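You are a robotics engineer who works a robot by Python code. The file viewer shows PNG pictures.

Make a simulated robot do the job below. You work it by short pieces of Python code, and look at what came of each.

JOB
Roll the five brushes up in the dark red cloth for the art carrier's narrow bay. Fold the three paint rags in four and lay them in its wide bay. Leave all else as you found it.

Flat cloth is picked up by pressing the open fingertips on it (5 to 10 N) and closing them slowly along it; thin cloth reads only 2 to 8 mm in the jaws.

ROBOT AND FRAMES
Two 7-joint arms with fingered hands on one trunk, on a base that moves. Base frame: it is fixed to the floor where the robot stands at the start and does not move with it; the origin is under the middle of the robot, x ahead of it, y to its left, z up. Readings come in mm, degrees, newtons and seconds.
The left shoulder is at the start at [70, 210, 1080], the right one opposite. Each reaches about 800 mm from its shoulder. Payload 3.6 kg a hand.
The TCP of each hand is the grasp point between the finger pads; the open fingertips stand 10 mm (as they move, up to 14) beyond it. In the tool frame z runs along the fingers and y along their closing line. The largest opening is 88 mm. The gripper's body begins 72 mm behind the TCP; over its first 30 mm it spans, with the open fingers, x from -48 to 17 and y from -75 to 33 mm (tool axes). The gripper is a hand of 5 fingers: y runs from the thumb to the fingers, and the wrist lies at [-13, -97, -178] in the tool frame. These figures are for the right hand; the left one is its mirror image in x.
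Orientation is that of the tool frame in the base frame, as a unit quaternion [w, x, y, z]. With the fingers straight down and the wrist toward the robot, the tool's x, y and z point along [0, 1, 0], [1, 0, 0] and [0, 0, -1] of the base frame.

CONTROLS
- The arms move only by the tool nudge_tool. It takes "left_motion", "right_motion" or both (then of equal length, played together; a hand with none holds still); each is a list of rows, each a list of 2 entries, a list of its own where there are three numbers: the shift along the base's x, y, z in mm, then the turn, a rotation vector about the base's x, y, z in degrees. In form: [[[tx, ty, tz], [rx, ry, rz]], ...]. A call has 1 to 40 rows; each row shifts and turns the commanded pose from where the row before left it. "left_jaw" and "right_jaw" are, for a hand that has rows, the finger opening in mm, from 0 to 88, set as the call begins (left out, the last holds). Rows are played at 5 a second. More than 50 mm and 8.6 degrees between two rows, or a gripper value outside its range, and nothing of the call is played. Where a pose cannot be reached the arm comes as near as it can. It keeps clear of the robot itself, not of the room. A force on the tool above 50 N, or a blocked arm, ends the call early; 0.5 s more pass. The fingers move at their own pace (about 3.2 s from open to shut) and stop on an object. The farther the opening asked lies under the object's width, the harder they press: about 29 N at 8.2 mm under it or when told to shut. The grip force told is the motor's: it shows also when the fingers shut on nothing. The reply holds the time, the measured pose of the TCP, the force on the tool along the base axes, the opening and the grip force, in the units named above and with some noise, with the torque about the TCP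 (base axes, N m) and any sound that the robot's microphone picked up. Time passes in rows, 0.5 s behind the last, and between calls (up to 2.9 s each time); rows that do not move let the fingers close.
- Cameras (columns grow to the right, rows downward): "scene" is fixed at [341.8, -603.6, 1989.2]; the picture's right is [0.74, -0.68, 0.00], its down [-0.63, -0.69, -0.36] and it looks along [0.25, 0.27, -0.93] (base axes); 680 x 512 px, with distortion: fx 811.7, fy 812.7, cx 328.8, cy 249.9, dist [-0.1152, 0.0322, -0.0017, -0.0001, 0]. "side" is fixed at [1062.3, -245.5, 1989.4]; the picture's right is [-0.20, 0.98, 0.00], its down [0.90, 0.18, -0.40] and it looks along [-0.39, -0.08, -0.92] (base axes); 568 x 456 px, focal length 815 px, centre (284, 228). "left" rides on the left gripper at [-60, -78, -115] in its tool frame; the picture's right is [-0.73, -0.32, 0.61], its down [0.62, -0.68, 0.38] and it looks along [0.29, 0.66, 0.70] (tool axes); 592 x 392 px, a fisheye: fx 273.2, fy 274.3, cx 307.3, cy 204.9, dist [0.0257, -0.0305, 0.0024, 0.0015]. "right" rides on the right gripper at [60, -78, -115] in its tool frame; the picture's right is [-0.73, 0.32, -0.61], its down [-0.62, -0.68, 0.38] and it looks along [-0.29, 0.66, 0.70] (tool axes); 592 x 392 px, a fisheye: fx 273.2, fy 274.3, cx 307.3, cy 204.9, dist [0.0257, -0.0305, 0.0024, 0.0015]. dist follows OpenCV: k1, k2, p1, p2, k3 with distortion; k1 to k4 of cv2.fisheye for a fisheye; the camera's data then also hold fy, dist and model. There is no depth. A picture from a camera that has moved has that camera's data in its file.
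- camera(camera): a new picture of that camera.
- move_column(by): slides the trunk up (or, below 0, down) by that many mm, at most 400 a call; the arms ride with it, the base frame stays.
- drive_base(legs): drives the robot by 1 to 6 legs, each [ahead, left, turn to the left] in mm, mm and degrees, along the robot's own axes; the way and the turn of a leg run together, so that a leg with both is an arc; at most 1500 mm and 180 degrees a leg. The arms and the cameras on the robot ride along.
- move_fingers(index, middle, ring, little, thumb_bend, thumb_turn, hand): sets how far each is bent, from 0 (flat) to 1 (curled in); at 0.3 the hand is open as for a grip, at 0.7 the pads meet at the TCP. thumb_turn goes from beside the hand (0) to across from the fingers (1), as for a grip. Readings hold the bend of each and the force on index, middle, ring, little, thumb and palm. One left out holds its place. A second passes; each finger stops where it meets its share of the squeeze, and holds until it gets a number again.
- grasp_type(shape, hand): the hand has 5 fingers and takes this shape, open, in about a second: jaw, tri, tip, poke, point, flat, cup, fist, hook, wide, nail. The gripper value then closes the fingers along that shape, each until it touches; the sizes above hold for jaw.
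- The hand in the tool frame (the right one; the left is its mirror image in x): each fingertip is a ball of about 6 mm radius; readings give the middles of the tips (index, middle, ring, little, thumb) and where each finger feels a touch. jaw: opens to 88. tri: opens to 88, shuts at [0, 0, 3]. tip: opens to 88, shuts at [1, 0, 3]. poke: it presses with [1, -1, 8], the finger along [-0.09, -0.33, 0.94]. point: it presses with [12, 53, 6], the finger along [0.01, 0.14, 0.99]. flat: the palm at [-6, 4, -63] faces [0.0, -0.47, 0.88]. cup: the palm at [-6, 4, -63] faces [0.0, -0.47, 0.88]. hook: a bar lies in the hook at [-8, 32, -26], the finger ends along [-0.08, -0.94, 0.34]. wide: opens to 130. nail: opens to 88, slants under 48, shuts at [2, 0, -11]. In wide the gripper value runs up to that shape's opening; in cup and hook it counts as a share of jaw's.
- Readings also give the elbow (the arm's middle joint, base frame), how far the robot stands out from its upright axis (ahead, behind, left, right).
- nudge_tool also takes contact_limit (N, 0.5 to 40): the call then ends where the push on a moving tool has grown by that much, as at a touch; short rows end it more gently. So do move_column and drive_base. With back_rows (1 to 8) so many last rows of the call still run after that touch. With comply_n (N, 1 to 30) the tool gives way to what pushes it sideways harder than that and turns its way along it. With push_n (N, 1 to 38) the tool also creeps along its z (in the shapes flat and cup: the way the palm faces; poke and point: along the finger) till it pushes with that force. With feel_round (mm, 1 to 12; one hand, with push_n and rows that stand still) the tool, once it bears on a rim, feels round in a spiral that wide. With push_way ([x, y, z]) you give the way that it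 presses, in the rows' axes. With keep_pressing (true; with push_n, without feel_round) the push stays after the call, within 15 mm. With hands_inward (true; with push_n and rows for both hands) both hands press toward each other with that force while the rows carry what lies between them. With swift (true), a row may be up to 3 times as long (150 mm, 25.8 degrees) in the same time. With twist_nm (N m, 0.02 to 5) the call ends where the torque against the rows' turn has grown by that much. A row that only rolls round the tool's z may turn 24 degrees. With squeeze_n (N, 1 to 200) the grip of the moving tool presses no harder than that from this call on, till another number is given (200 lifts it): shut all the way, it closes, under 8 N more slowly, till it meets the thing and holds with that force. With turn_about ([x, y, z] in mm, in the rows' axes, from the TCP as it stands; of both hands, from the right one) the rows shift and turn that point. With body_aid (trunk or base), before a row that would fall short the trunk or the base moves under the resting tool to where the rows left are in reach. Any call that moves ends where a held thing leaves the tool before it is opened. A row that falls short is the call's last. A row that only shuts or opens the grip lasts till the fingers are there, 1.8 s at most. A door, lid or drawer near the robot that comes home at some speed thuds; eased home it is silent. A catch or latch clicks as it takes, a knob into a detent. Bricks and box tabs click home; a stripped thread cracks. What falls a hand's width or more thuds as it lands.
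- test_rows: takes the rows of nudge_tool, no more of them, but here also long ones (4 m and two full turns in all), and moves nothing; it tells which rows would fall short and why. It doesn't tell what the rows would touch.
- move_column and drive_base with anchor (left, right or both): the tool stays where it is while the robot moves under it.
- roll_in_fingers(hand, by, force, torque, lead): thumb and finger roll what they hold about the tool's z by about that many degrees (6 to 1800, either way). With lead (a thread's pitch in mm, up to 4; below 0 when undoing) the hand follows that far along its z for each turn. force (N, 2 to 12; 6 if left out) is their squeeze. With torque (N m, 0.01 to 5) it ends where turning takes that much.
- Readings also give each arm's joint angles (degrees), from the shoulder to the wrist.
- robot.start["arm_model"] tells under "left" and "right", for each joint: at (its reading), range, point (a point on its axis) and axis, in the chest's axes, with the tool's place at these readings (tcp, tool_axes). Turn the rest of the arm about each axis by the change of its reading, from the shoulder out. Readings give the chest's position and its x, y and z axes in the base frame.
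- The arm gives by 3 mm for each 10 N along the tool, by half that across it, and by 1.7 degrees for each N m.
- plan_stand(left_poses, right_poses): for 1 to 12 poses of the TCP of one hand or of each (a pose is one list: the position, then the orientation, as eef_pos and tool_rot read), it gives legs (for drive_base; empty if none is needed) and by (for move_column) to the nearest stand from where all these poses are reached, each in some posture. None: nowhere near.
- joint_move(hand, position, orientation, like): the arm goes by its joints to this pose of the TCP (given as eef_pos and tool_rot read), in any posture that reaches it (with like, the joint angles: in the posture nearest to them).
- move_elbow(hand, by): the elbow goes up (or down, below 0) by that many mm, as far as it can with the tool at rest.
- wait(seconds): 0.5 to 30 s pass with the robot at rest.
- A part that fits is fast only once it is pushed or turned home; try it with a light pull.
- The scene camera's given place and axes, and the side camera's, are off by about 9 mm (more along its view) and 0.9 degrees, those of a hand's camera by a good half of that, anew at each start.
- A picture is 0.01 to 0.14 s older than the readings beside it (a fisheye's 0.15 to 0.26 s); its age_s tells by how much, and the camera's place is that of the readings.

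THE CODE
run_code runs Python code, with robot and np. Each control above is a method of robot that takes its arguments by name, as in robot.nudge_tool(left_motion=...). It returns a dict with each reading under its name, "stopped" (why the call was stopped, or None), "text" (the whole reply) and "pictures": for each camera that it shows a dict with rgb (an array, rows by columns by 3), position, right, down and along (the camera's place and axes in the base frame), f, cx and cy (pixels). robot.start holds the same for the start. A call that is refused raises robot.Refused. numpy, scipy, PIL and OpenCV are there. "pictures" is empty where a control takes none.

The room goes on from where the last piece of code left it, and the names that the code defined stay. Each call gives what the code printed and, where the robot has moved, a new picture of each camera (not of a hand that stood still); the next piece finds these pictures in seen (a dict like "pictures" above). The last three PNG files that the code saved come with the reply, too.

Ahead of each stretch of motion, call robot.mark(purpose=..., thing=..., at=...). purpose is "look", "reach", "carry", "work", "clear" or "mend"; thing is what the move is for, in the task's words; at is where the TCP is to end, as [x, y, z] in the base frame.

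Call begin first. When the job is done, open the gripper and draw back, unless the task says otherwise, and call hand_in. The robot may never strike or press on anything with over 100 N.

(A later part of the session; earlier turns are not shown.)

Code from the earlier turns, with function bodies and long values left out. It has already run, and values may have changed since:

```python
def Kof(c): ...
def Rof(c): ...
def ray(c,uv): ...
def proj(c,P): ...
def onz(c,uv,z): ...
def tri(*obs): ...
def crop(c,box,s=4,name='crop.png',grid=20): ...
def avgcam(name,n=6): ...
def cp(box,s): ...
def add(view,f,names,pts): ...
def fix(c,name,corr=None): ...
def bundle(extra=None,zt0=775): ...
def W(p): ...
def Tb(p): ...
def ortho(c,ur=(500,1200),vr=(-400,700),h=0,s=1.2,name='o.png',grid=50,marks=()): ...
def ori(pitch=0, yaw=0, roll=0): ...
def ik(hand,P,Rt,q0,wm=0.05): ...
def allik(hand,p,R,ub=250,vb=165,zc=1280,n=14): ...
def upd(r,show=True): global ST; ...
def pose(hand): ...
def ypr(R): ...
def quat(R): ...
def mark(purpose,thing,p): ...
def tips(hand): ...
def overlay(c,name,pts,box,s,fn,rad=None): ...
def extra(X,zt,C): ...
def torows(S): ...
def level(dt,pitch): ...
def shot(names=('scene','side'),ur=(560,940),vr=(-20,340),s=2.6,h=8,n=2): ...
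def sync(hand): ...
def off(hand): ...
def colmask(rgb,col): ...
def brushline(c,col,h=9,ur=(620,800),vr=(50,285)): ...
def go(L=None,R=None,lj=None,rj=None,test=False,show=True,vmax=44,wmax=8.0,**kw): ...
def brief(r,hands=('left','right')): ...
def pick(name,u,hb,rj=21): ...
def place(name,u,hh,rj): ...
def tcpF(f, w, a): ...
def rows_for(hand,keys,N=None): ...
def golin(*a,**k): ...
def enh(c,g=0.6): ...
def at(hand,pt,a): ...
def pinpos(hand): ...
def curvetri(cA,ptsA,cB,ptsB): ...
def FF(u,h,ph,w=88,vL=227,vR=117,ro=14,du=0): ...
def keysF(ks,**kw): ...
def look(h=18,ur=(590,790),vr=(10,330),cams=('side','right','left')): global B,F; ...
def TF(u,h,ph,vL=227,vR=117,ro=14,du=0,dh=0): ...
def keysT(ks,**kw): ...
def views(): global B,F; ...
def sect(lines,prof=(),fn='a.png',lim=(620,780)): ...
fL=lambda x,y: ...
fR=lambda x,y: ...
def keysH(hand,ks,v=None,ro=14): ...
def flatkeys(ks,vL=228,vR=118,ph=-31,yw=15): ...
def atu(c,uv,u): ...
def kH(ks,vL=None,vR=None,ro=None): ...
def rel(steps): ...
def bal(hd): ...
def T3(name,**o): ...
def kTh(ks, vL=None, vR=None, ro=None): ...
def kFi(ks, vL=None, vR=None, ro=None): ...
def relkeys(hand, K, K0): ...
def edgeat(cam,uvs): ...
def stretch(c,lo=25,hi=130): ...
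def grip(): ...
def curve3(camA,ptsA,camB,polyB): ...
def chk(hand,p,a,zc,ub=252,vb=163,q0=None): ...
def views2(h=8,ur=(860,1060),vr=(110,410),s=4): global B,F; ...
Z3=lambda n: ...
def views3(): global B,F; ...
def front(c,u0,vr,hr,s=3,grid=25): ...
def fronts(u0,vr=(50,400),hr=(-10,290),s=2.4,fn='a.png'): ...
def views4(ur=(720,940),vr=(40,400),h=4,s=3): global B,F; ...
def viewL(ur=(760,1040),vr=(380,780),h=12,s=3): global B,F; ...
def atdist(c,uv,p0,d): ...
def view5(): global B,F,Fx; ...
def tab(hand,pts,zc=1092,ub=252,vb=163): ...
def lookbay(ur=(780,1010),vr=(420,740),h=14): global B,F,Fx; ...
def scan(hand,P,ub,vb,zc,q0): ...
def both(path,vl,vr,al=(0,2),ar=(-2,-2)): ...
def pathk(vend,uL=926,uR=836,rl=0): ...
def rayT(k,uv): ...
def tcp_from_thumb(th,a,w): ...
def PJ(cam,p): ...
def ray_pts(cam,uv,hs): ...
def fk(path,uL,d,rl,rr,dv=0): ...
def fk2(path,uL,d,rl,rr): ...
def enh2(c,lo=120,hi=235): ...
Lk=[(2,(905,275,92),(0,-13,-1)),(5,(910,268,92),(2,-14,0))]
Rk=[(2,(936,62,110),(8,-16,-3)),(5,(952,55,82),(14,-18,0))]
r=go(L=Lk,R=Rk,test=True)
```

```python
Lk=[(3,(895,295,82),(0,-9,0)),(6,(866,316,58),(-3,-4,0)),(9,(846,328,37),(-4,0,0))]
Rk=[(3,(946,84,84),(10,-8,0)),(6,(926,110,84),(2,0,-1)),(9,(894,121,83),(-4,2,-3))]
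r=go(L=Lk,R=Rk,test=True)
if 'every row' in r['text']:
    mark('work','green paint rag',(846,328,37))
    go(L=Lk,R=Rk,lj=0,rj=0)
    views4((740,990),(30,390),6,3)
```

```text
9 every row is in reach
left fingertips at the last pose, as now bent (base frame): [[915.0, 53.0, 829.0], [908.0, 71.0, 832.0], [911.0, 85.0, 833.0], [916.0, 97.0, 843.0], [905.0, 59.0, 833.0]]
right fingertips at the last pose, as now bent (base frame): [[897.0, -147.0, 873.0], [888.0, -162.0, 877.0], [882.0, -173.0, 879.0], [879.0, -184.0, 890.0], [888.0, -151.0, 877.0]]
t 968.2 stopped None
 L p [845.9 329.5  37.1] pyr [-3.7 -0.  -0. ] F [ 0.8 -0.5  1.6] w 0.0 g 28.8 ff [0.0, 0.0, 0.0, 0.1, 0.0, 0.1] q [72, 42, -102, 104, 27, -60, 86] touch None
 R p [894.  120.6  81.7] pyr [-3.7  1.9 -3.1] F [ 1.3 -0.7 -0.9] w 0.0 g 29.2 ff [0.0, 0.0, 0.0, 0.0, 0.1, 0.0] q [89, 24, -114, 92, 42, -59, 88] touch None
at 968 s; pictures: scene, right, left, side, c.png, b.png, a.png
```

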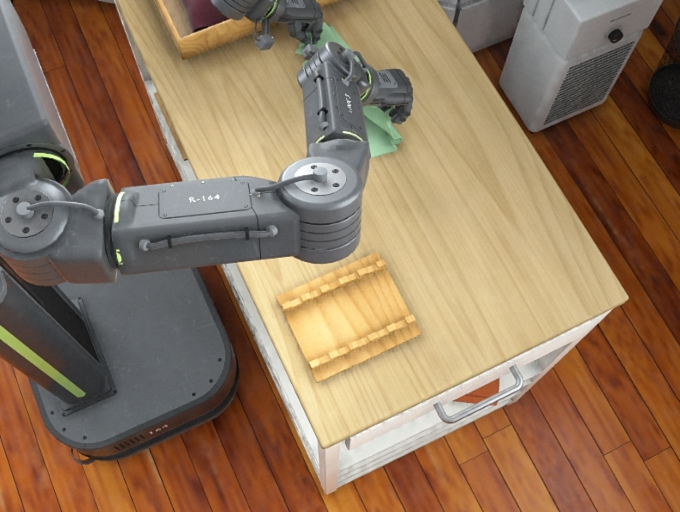

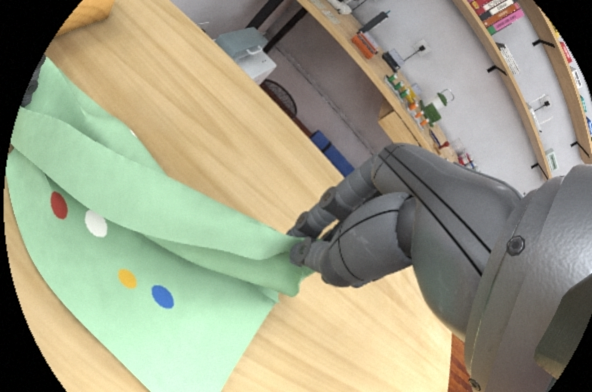

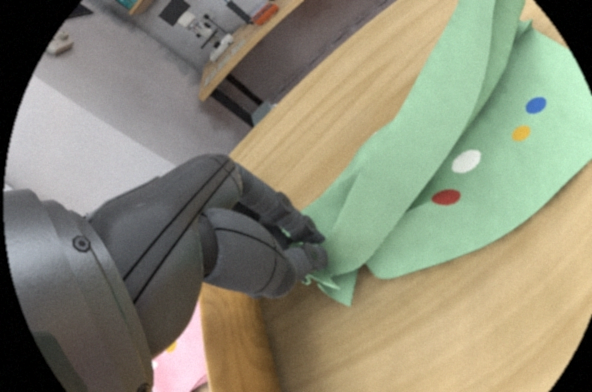

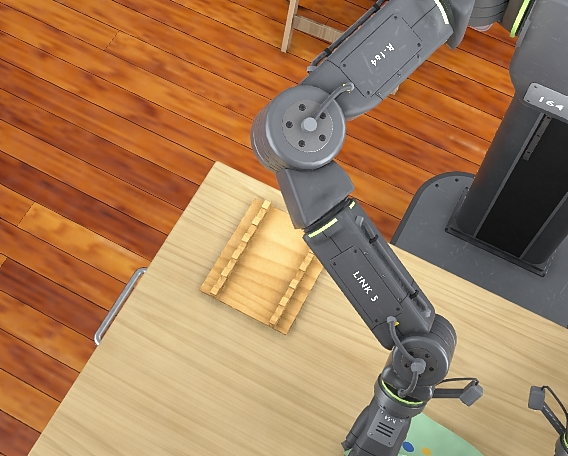

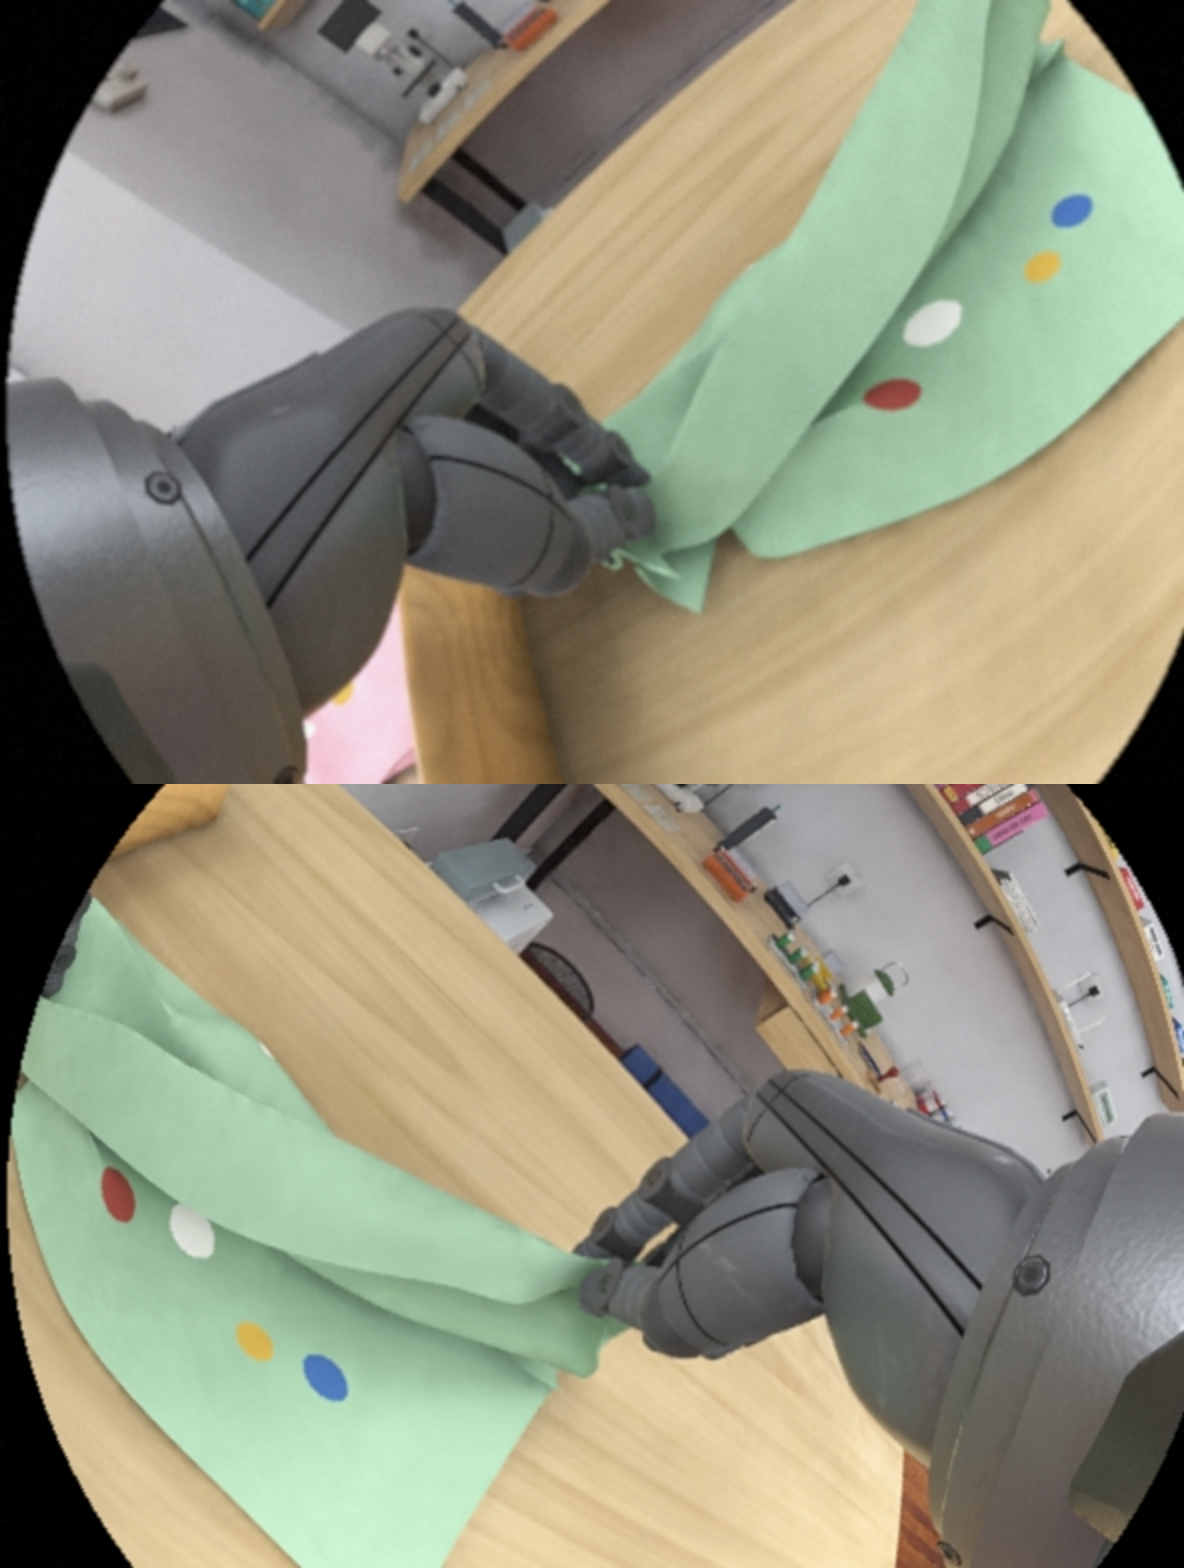

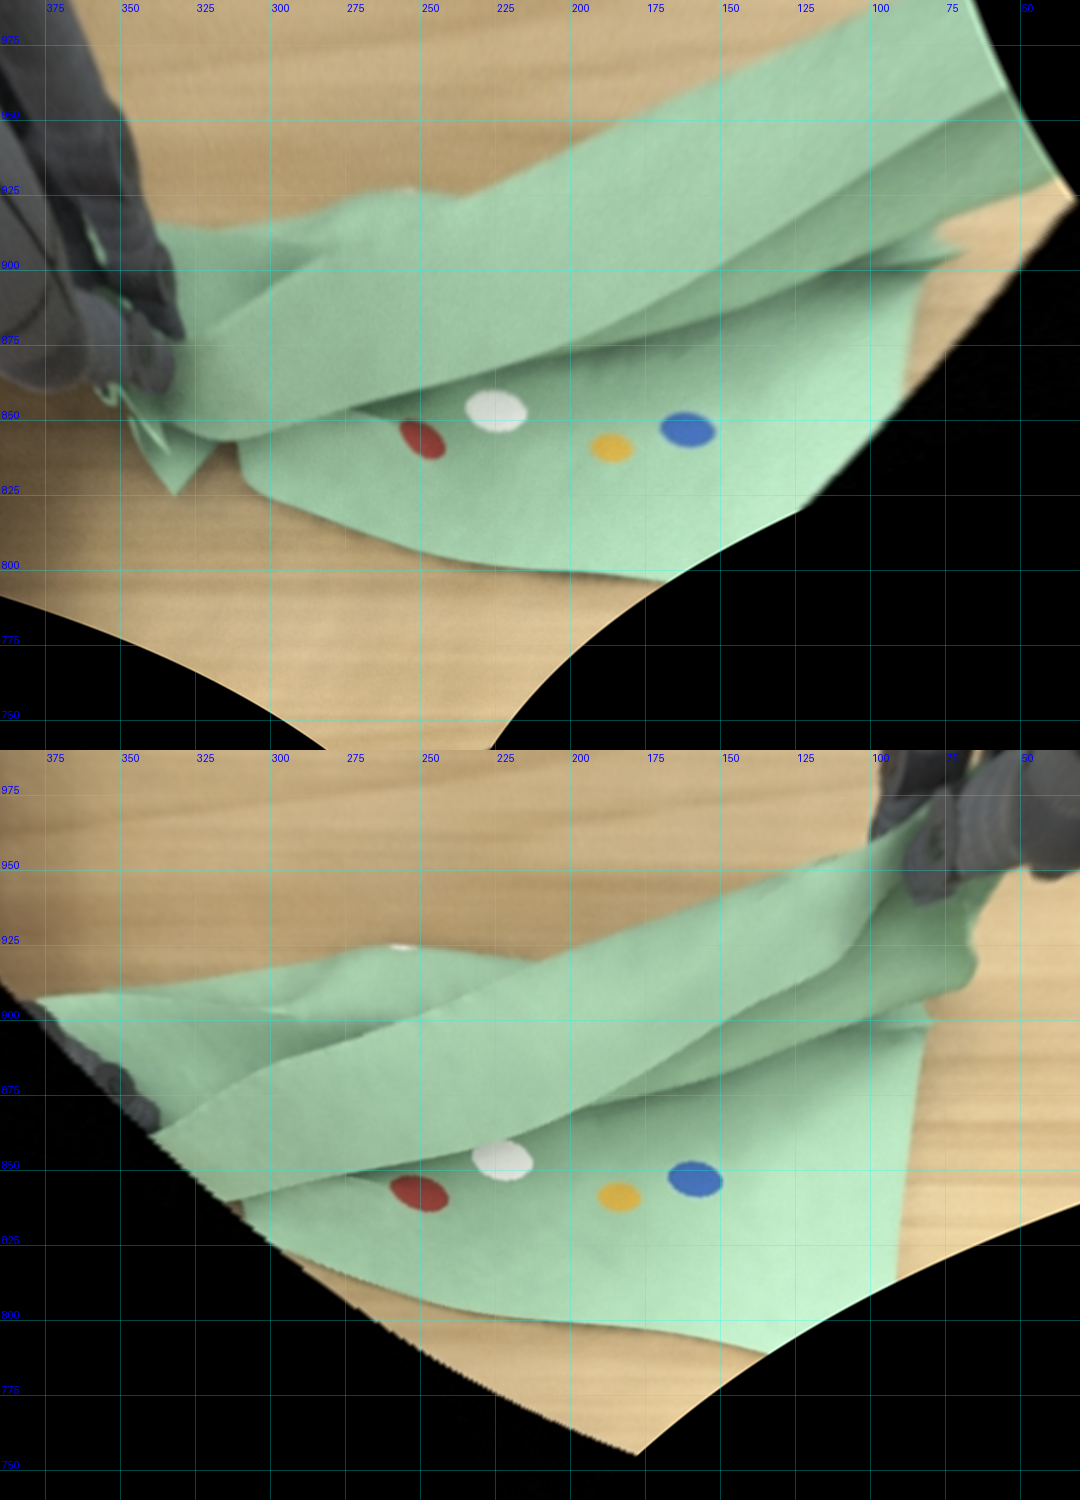

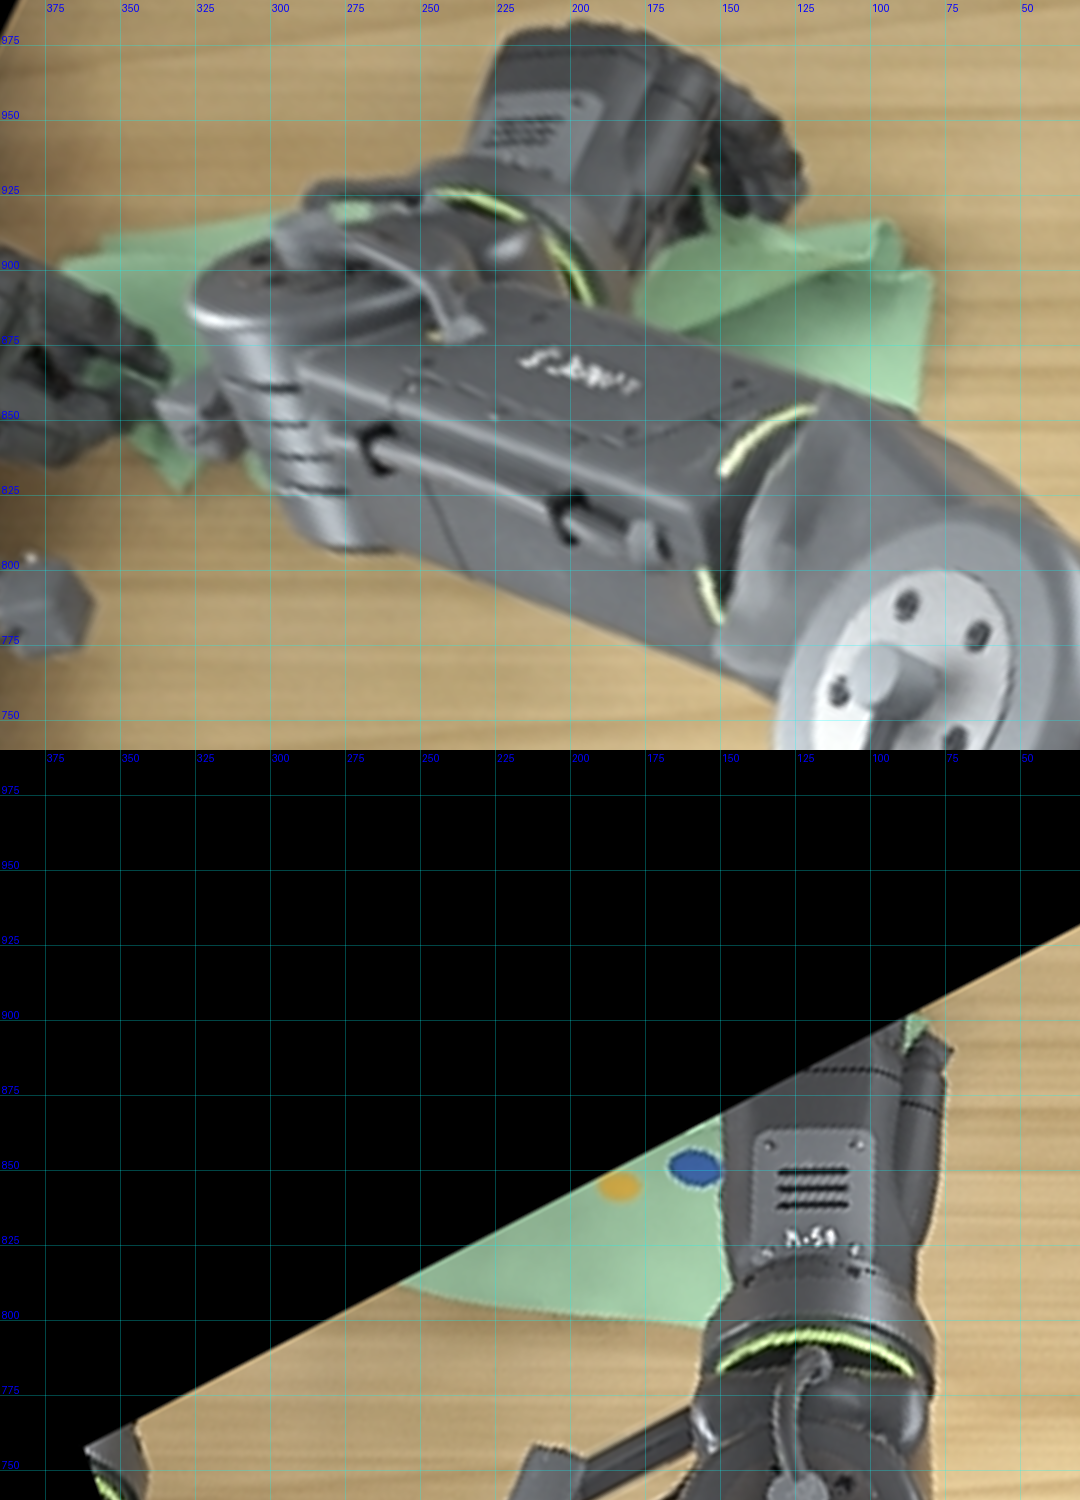

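```python
Lk=[(5,(842,335,36),(-3,0,0)),(8,(842,335,52),(-2,0,0))]
mark('mend','green paint rag',(842,335,52))
go(L=Lk,lj=42)
views4((740,990),(30,390),6,3)
```

```text
t 970.4 stopped None
 L p [841.7 335.9  52.2] pyr [-1.9 -0.1  0.2] F [0.7 0.3 0.3] w 42.0 g 0.0 ff [0.0, 0.1, 0.0, 0.0, 0.1, 0.0] q [74, 43, -101, 106, 31, -62, 83] touch None
at 970 s; pictures: scene, left, side, c.png, b.png, a.png
```

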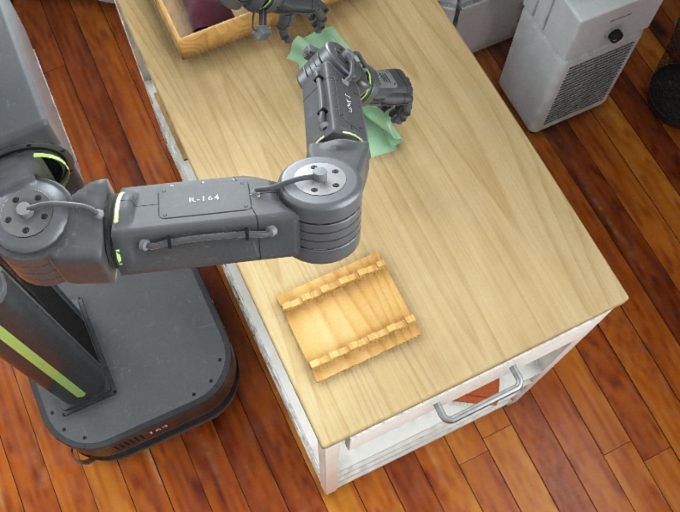

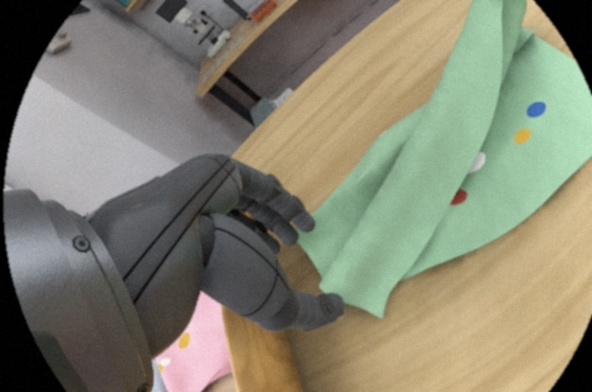

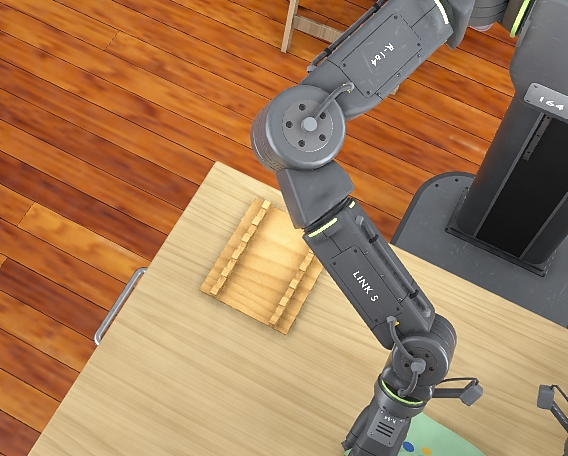

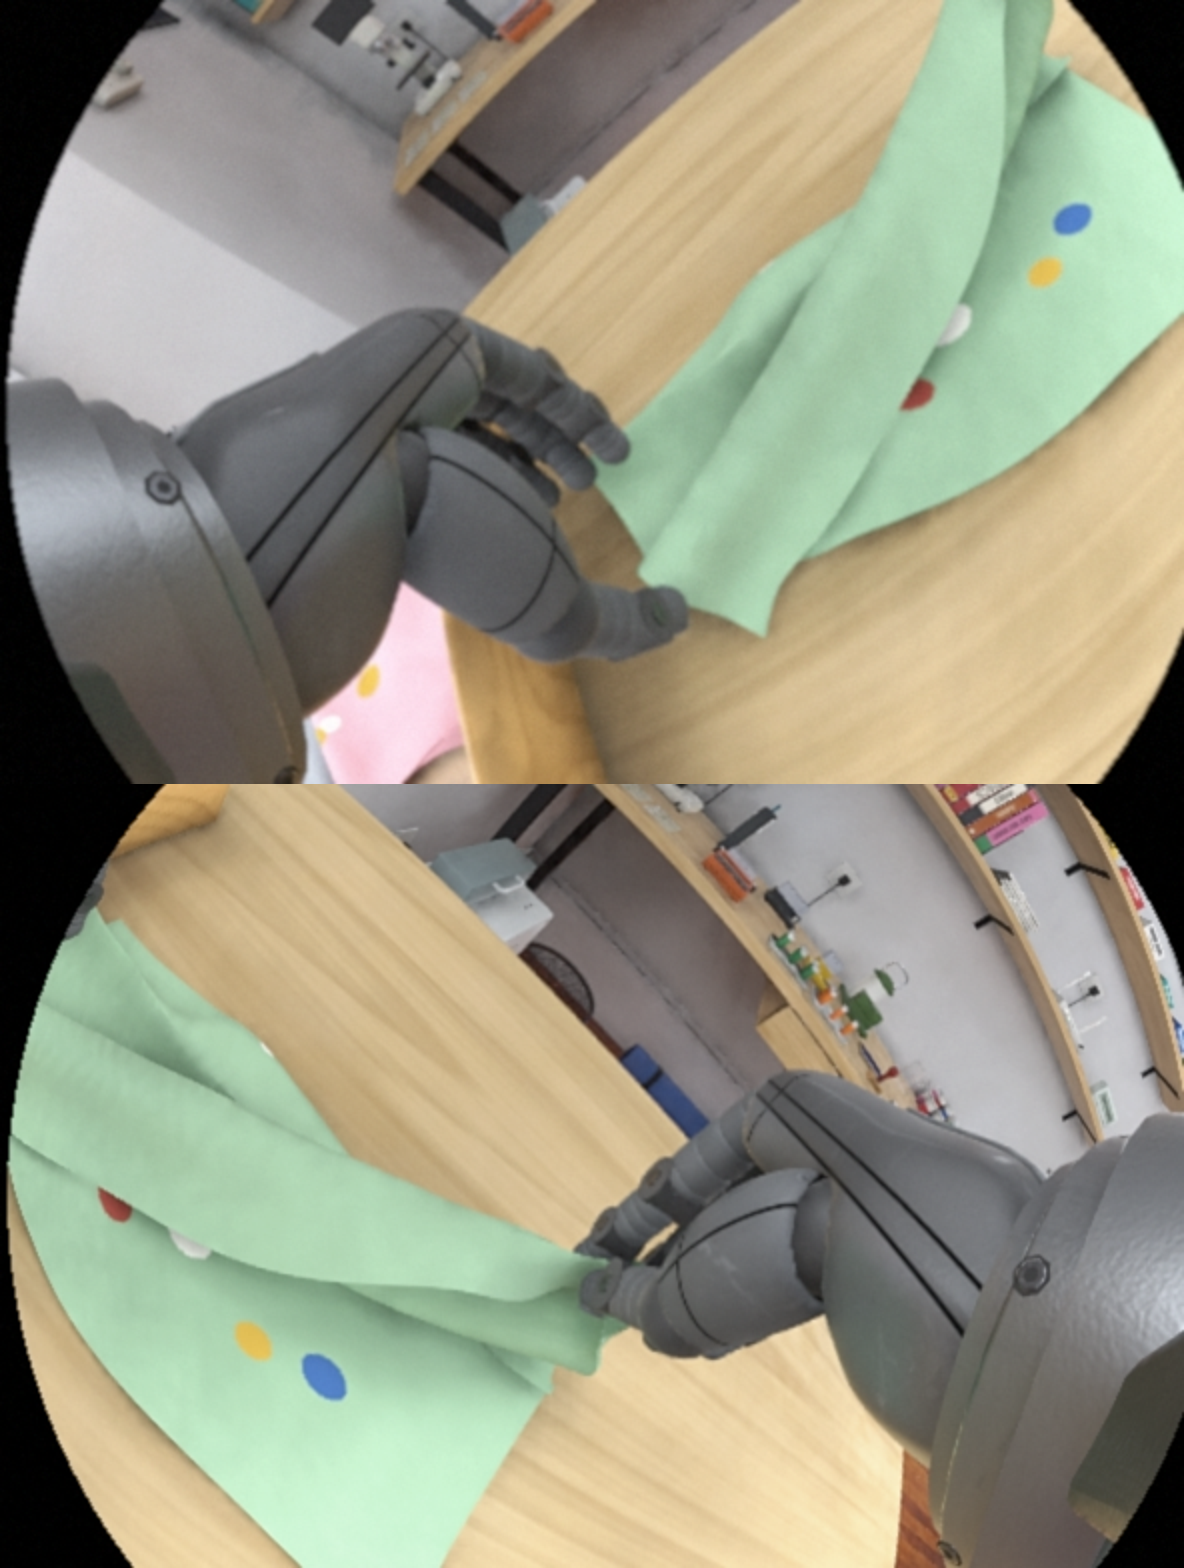

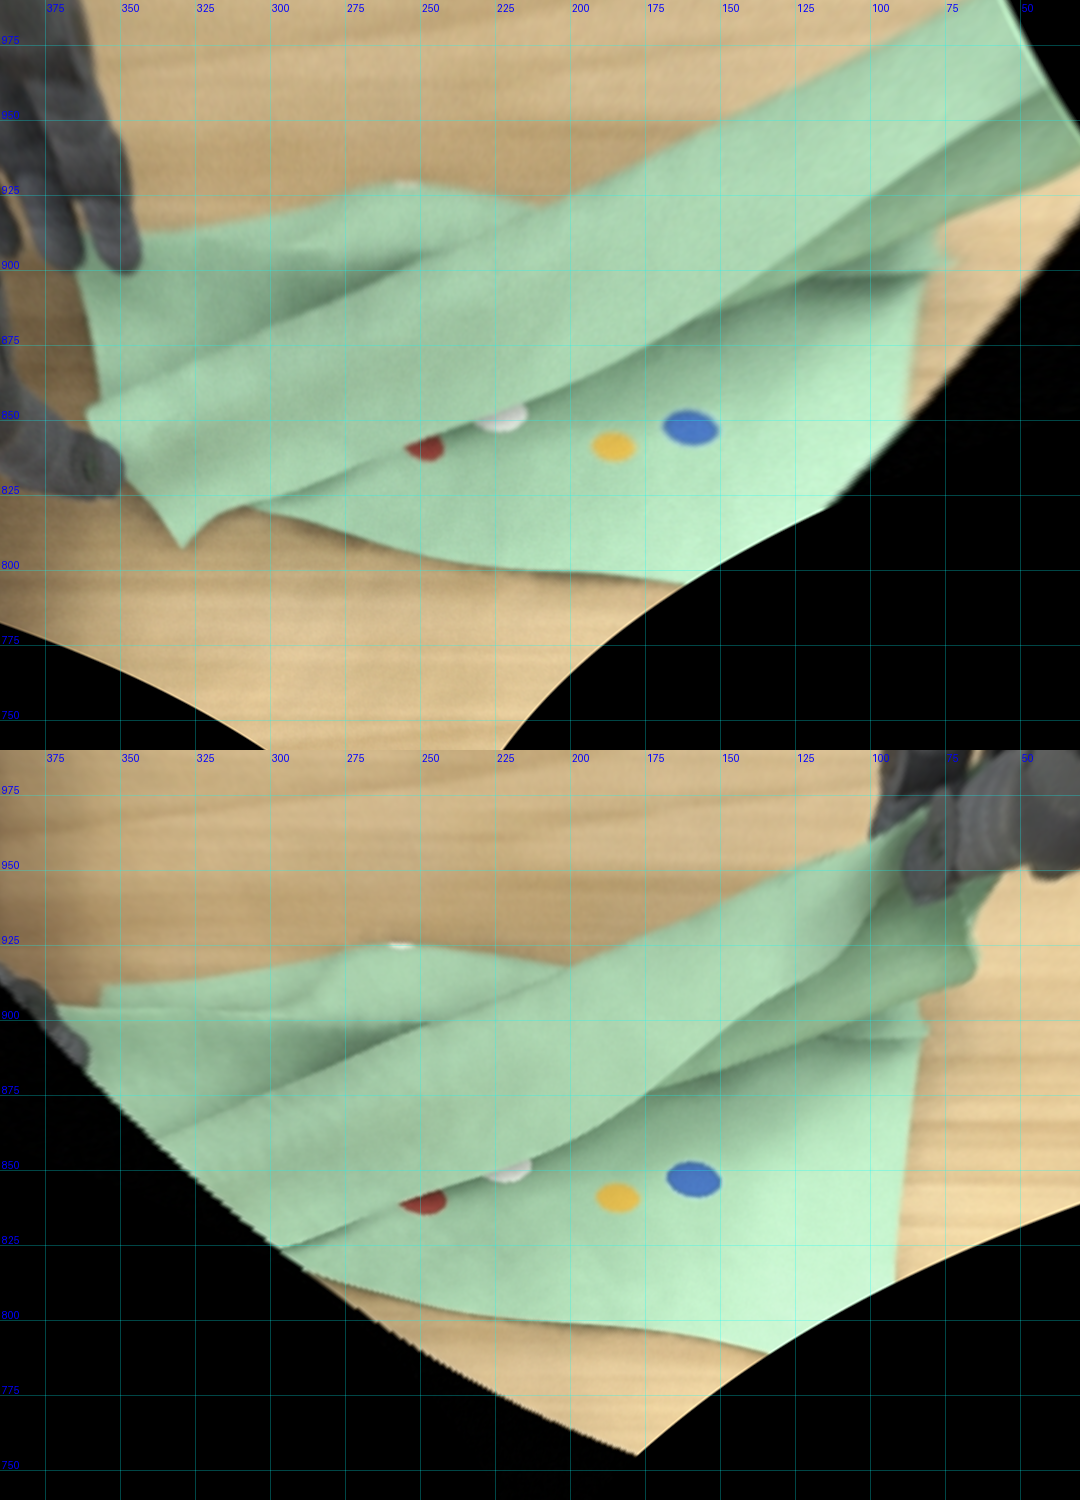

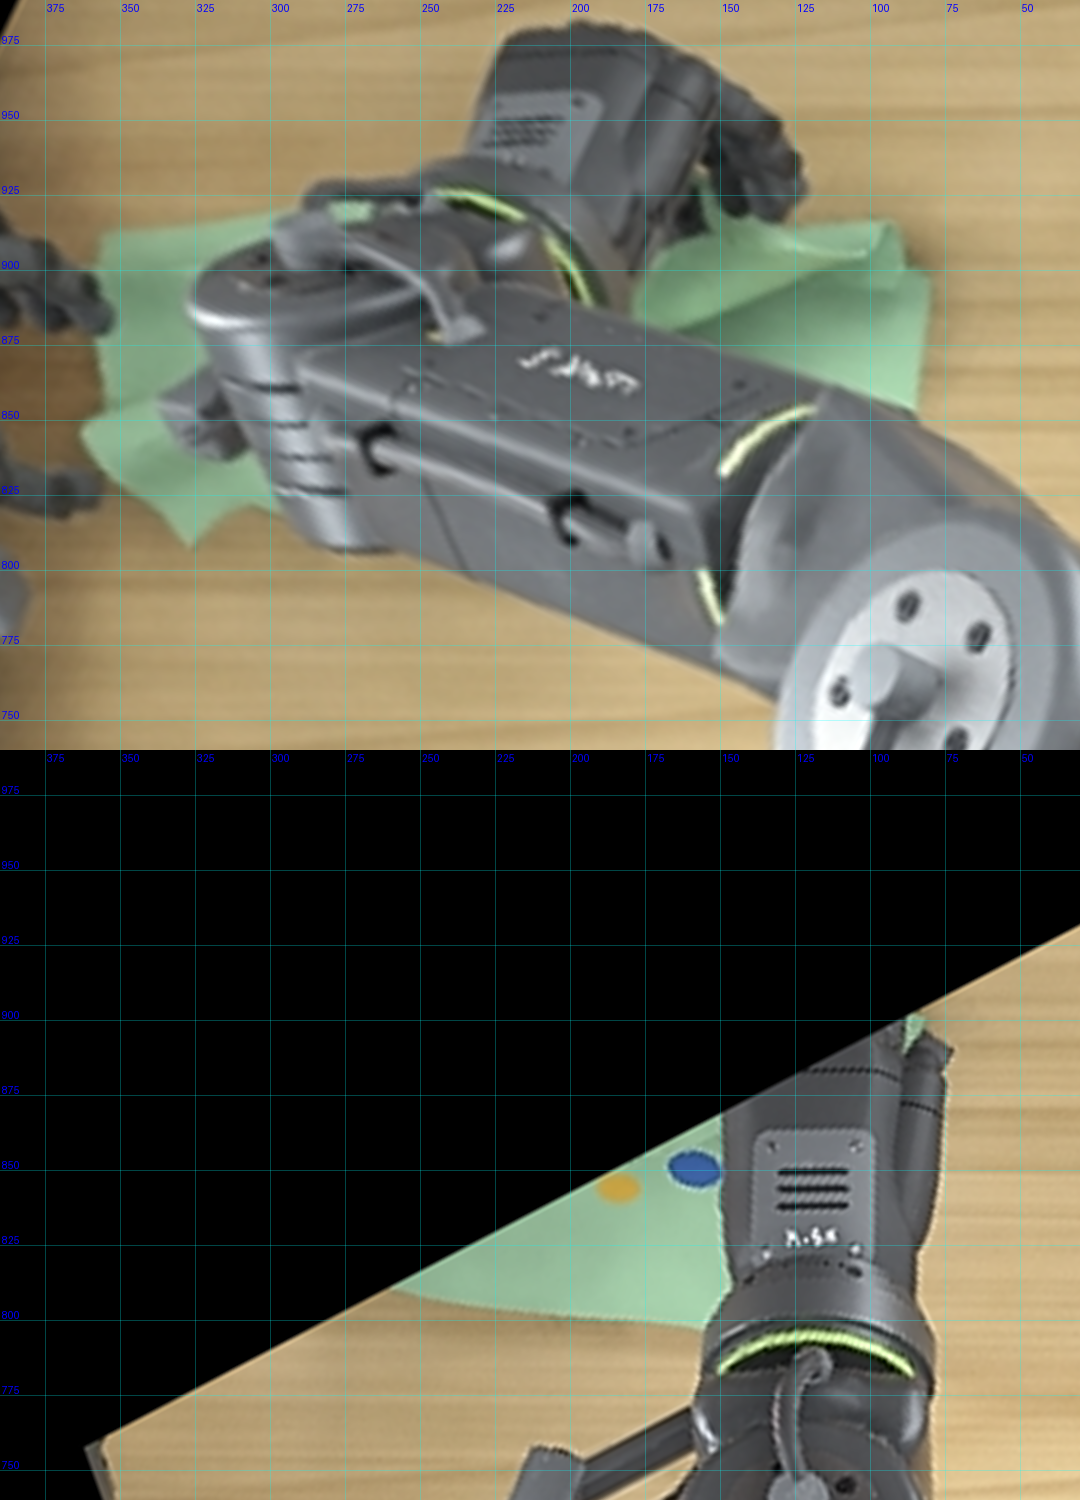

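```python
Rk=[(5,(884,134,140),(-3,0,-10))]
r=go(R=Rk,test=True)
if 'every row' in r['text']:
    mark('mend','green paint rag',(884,134,140))
    go(R=Rk,rj=0)
    views4((740,990),(30,390),20,3)
```

```text
5 every row is in reach
right fingertips at the last pose, as now bent (base frame): [[891.0, -132.0, 929.0], [882.0, -147.0, 935.0], [875.0, -157.0, 939.0], [873.0, -166.0, 951.0], [882.0, -135.0, 934.0]]
t 971.9 stopped None
 R p [883.6 133.7 138.6] pyr [ -2.8   0.1 -10. ] F [ 1.2 -1.3 -1.4] w 0.0 g 28.6 ff [0.0, 0.0, 0.1, 0.0, 0.0, 0.0] q [96, 20, -113, 94, 51, -71, 85] touch None
at 972 s; pictures: scene, right, side, c.png, b.png, a.png
```

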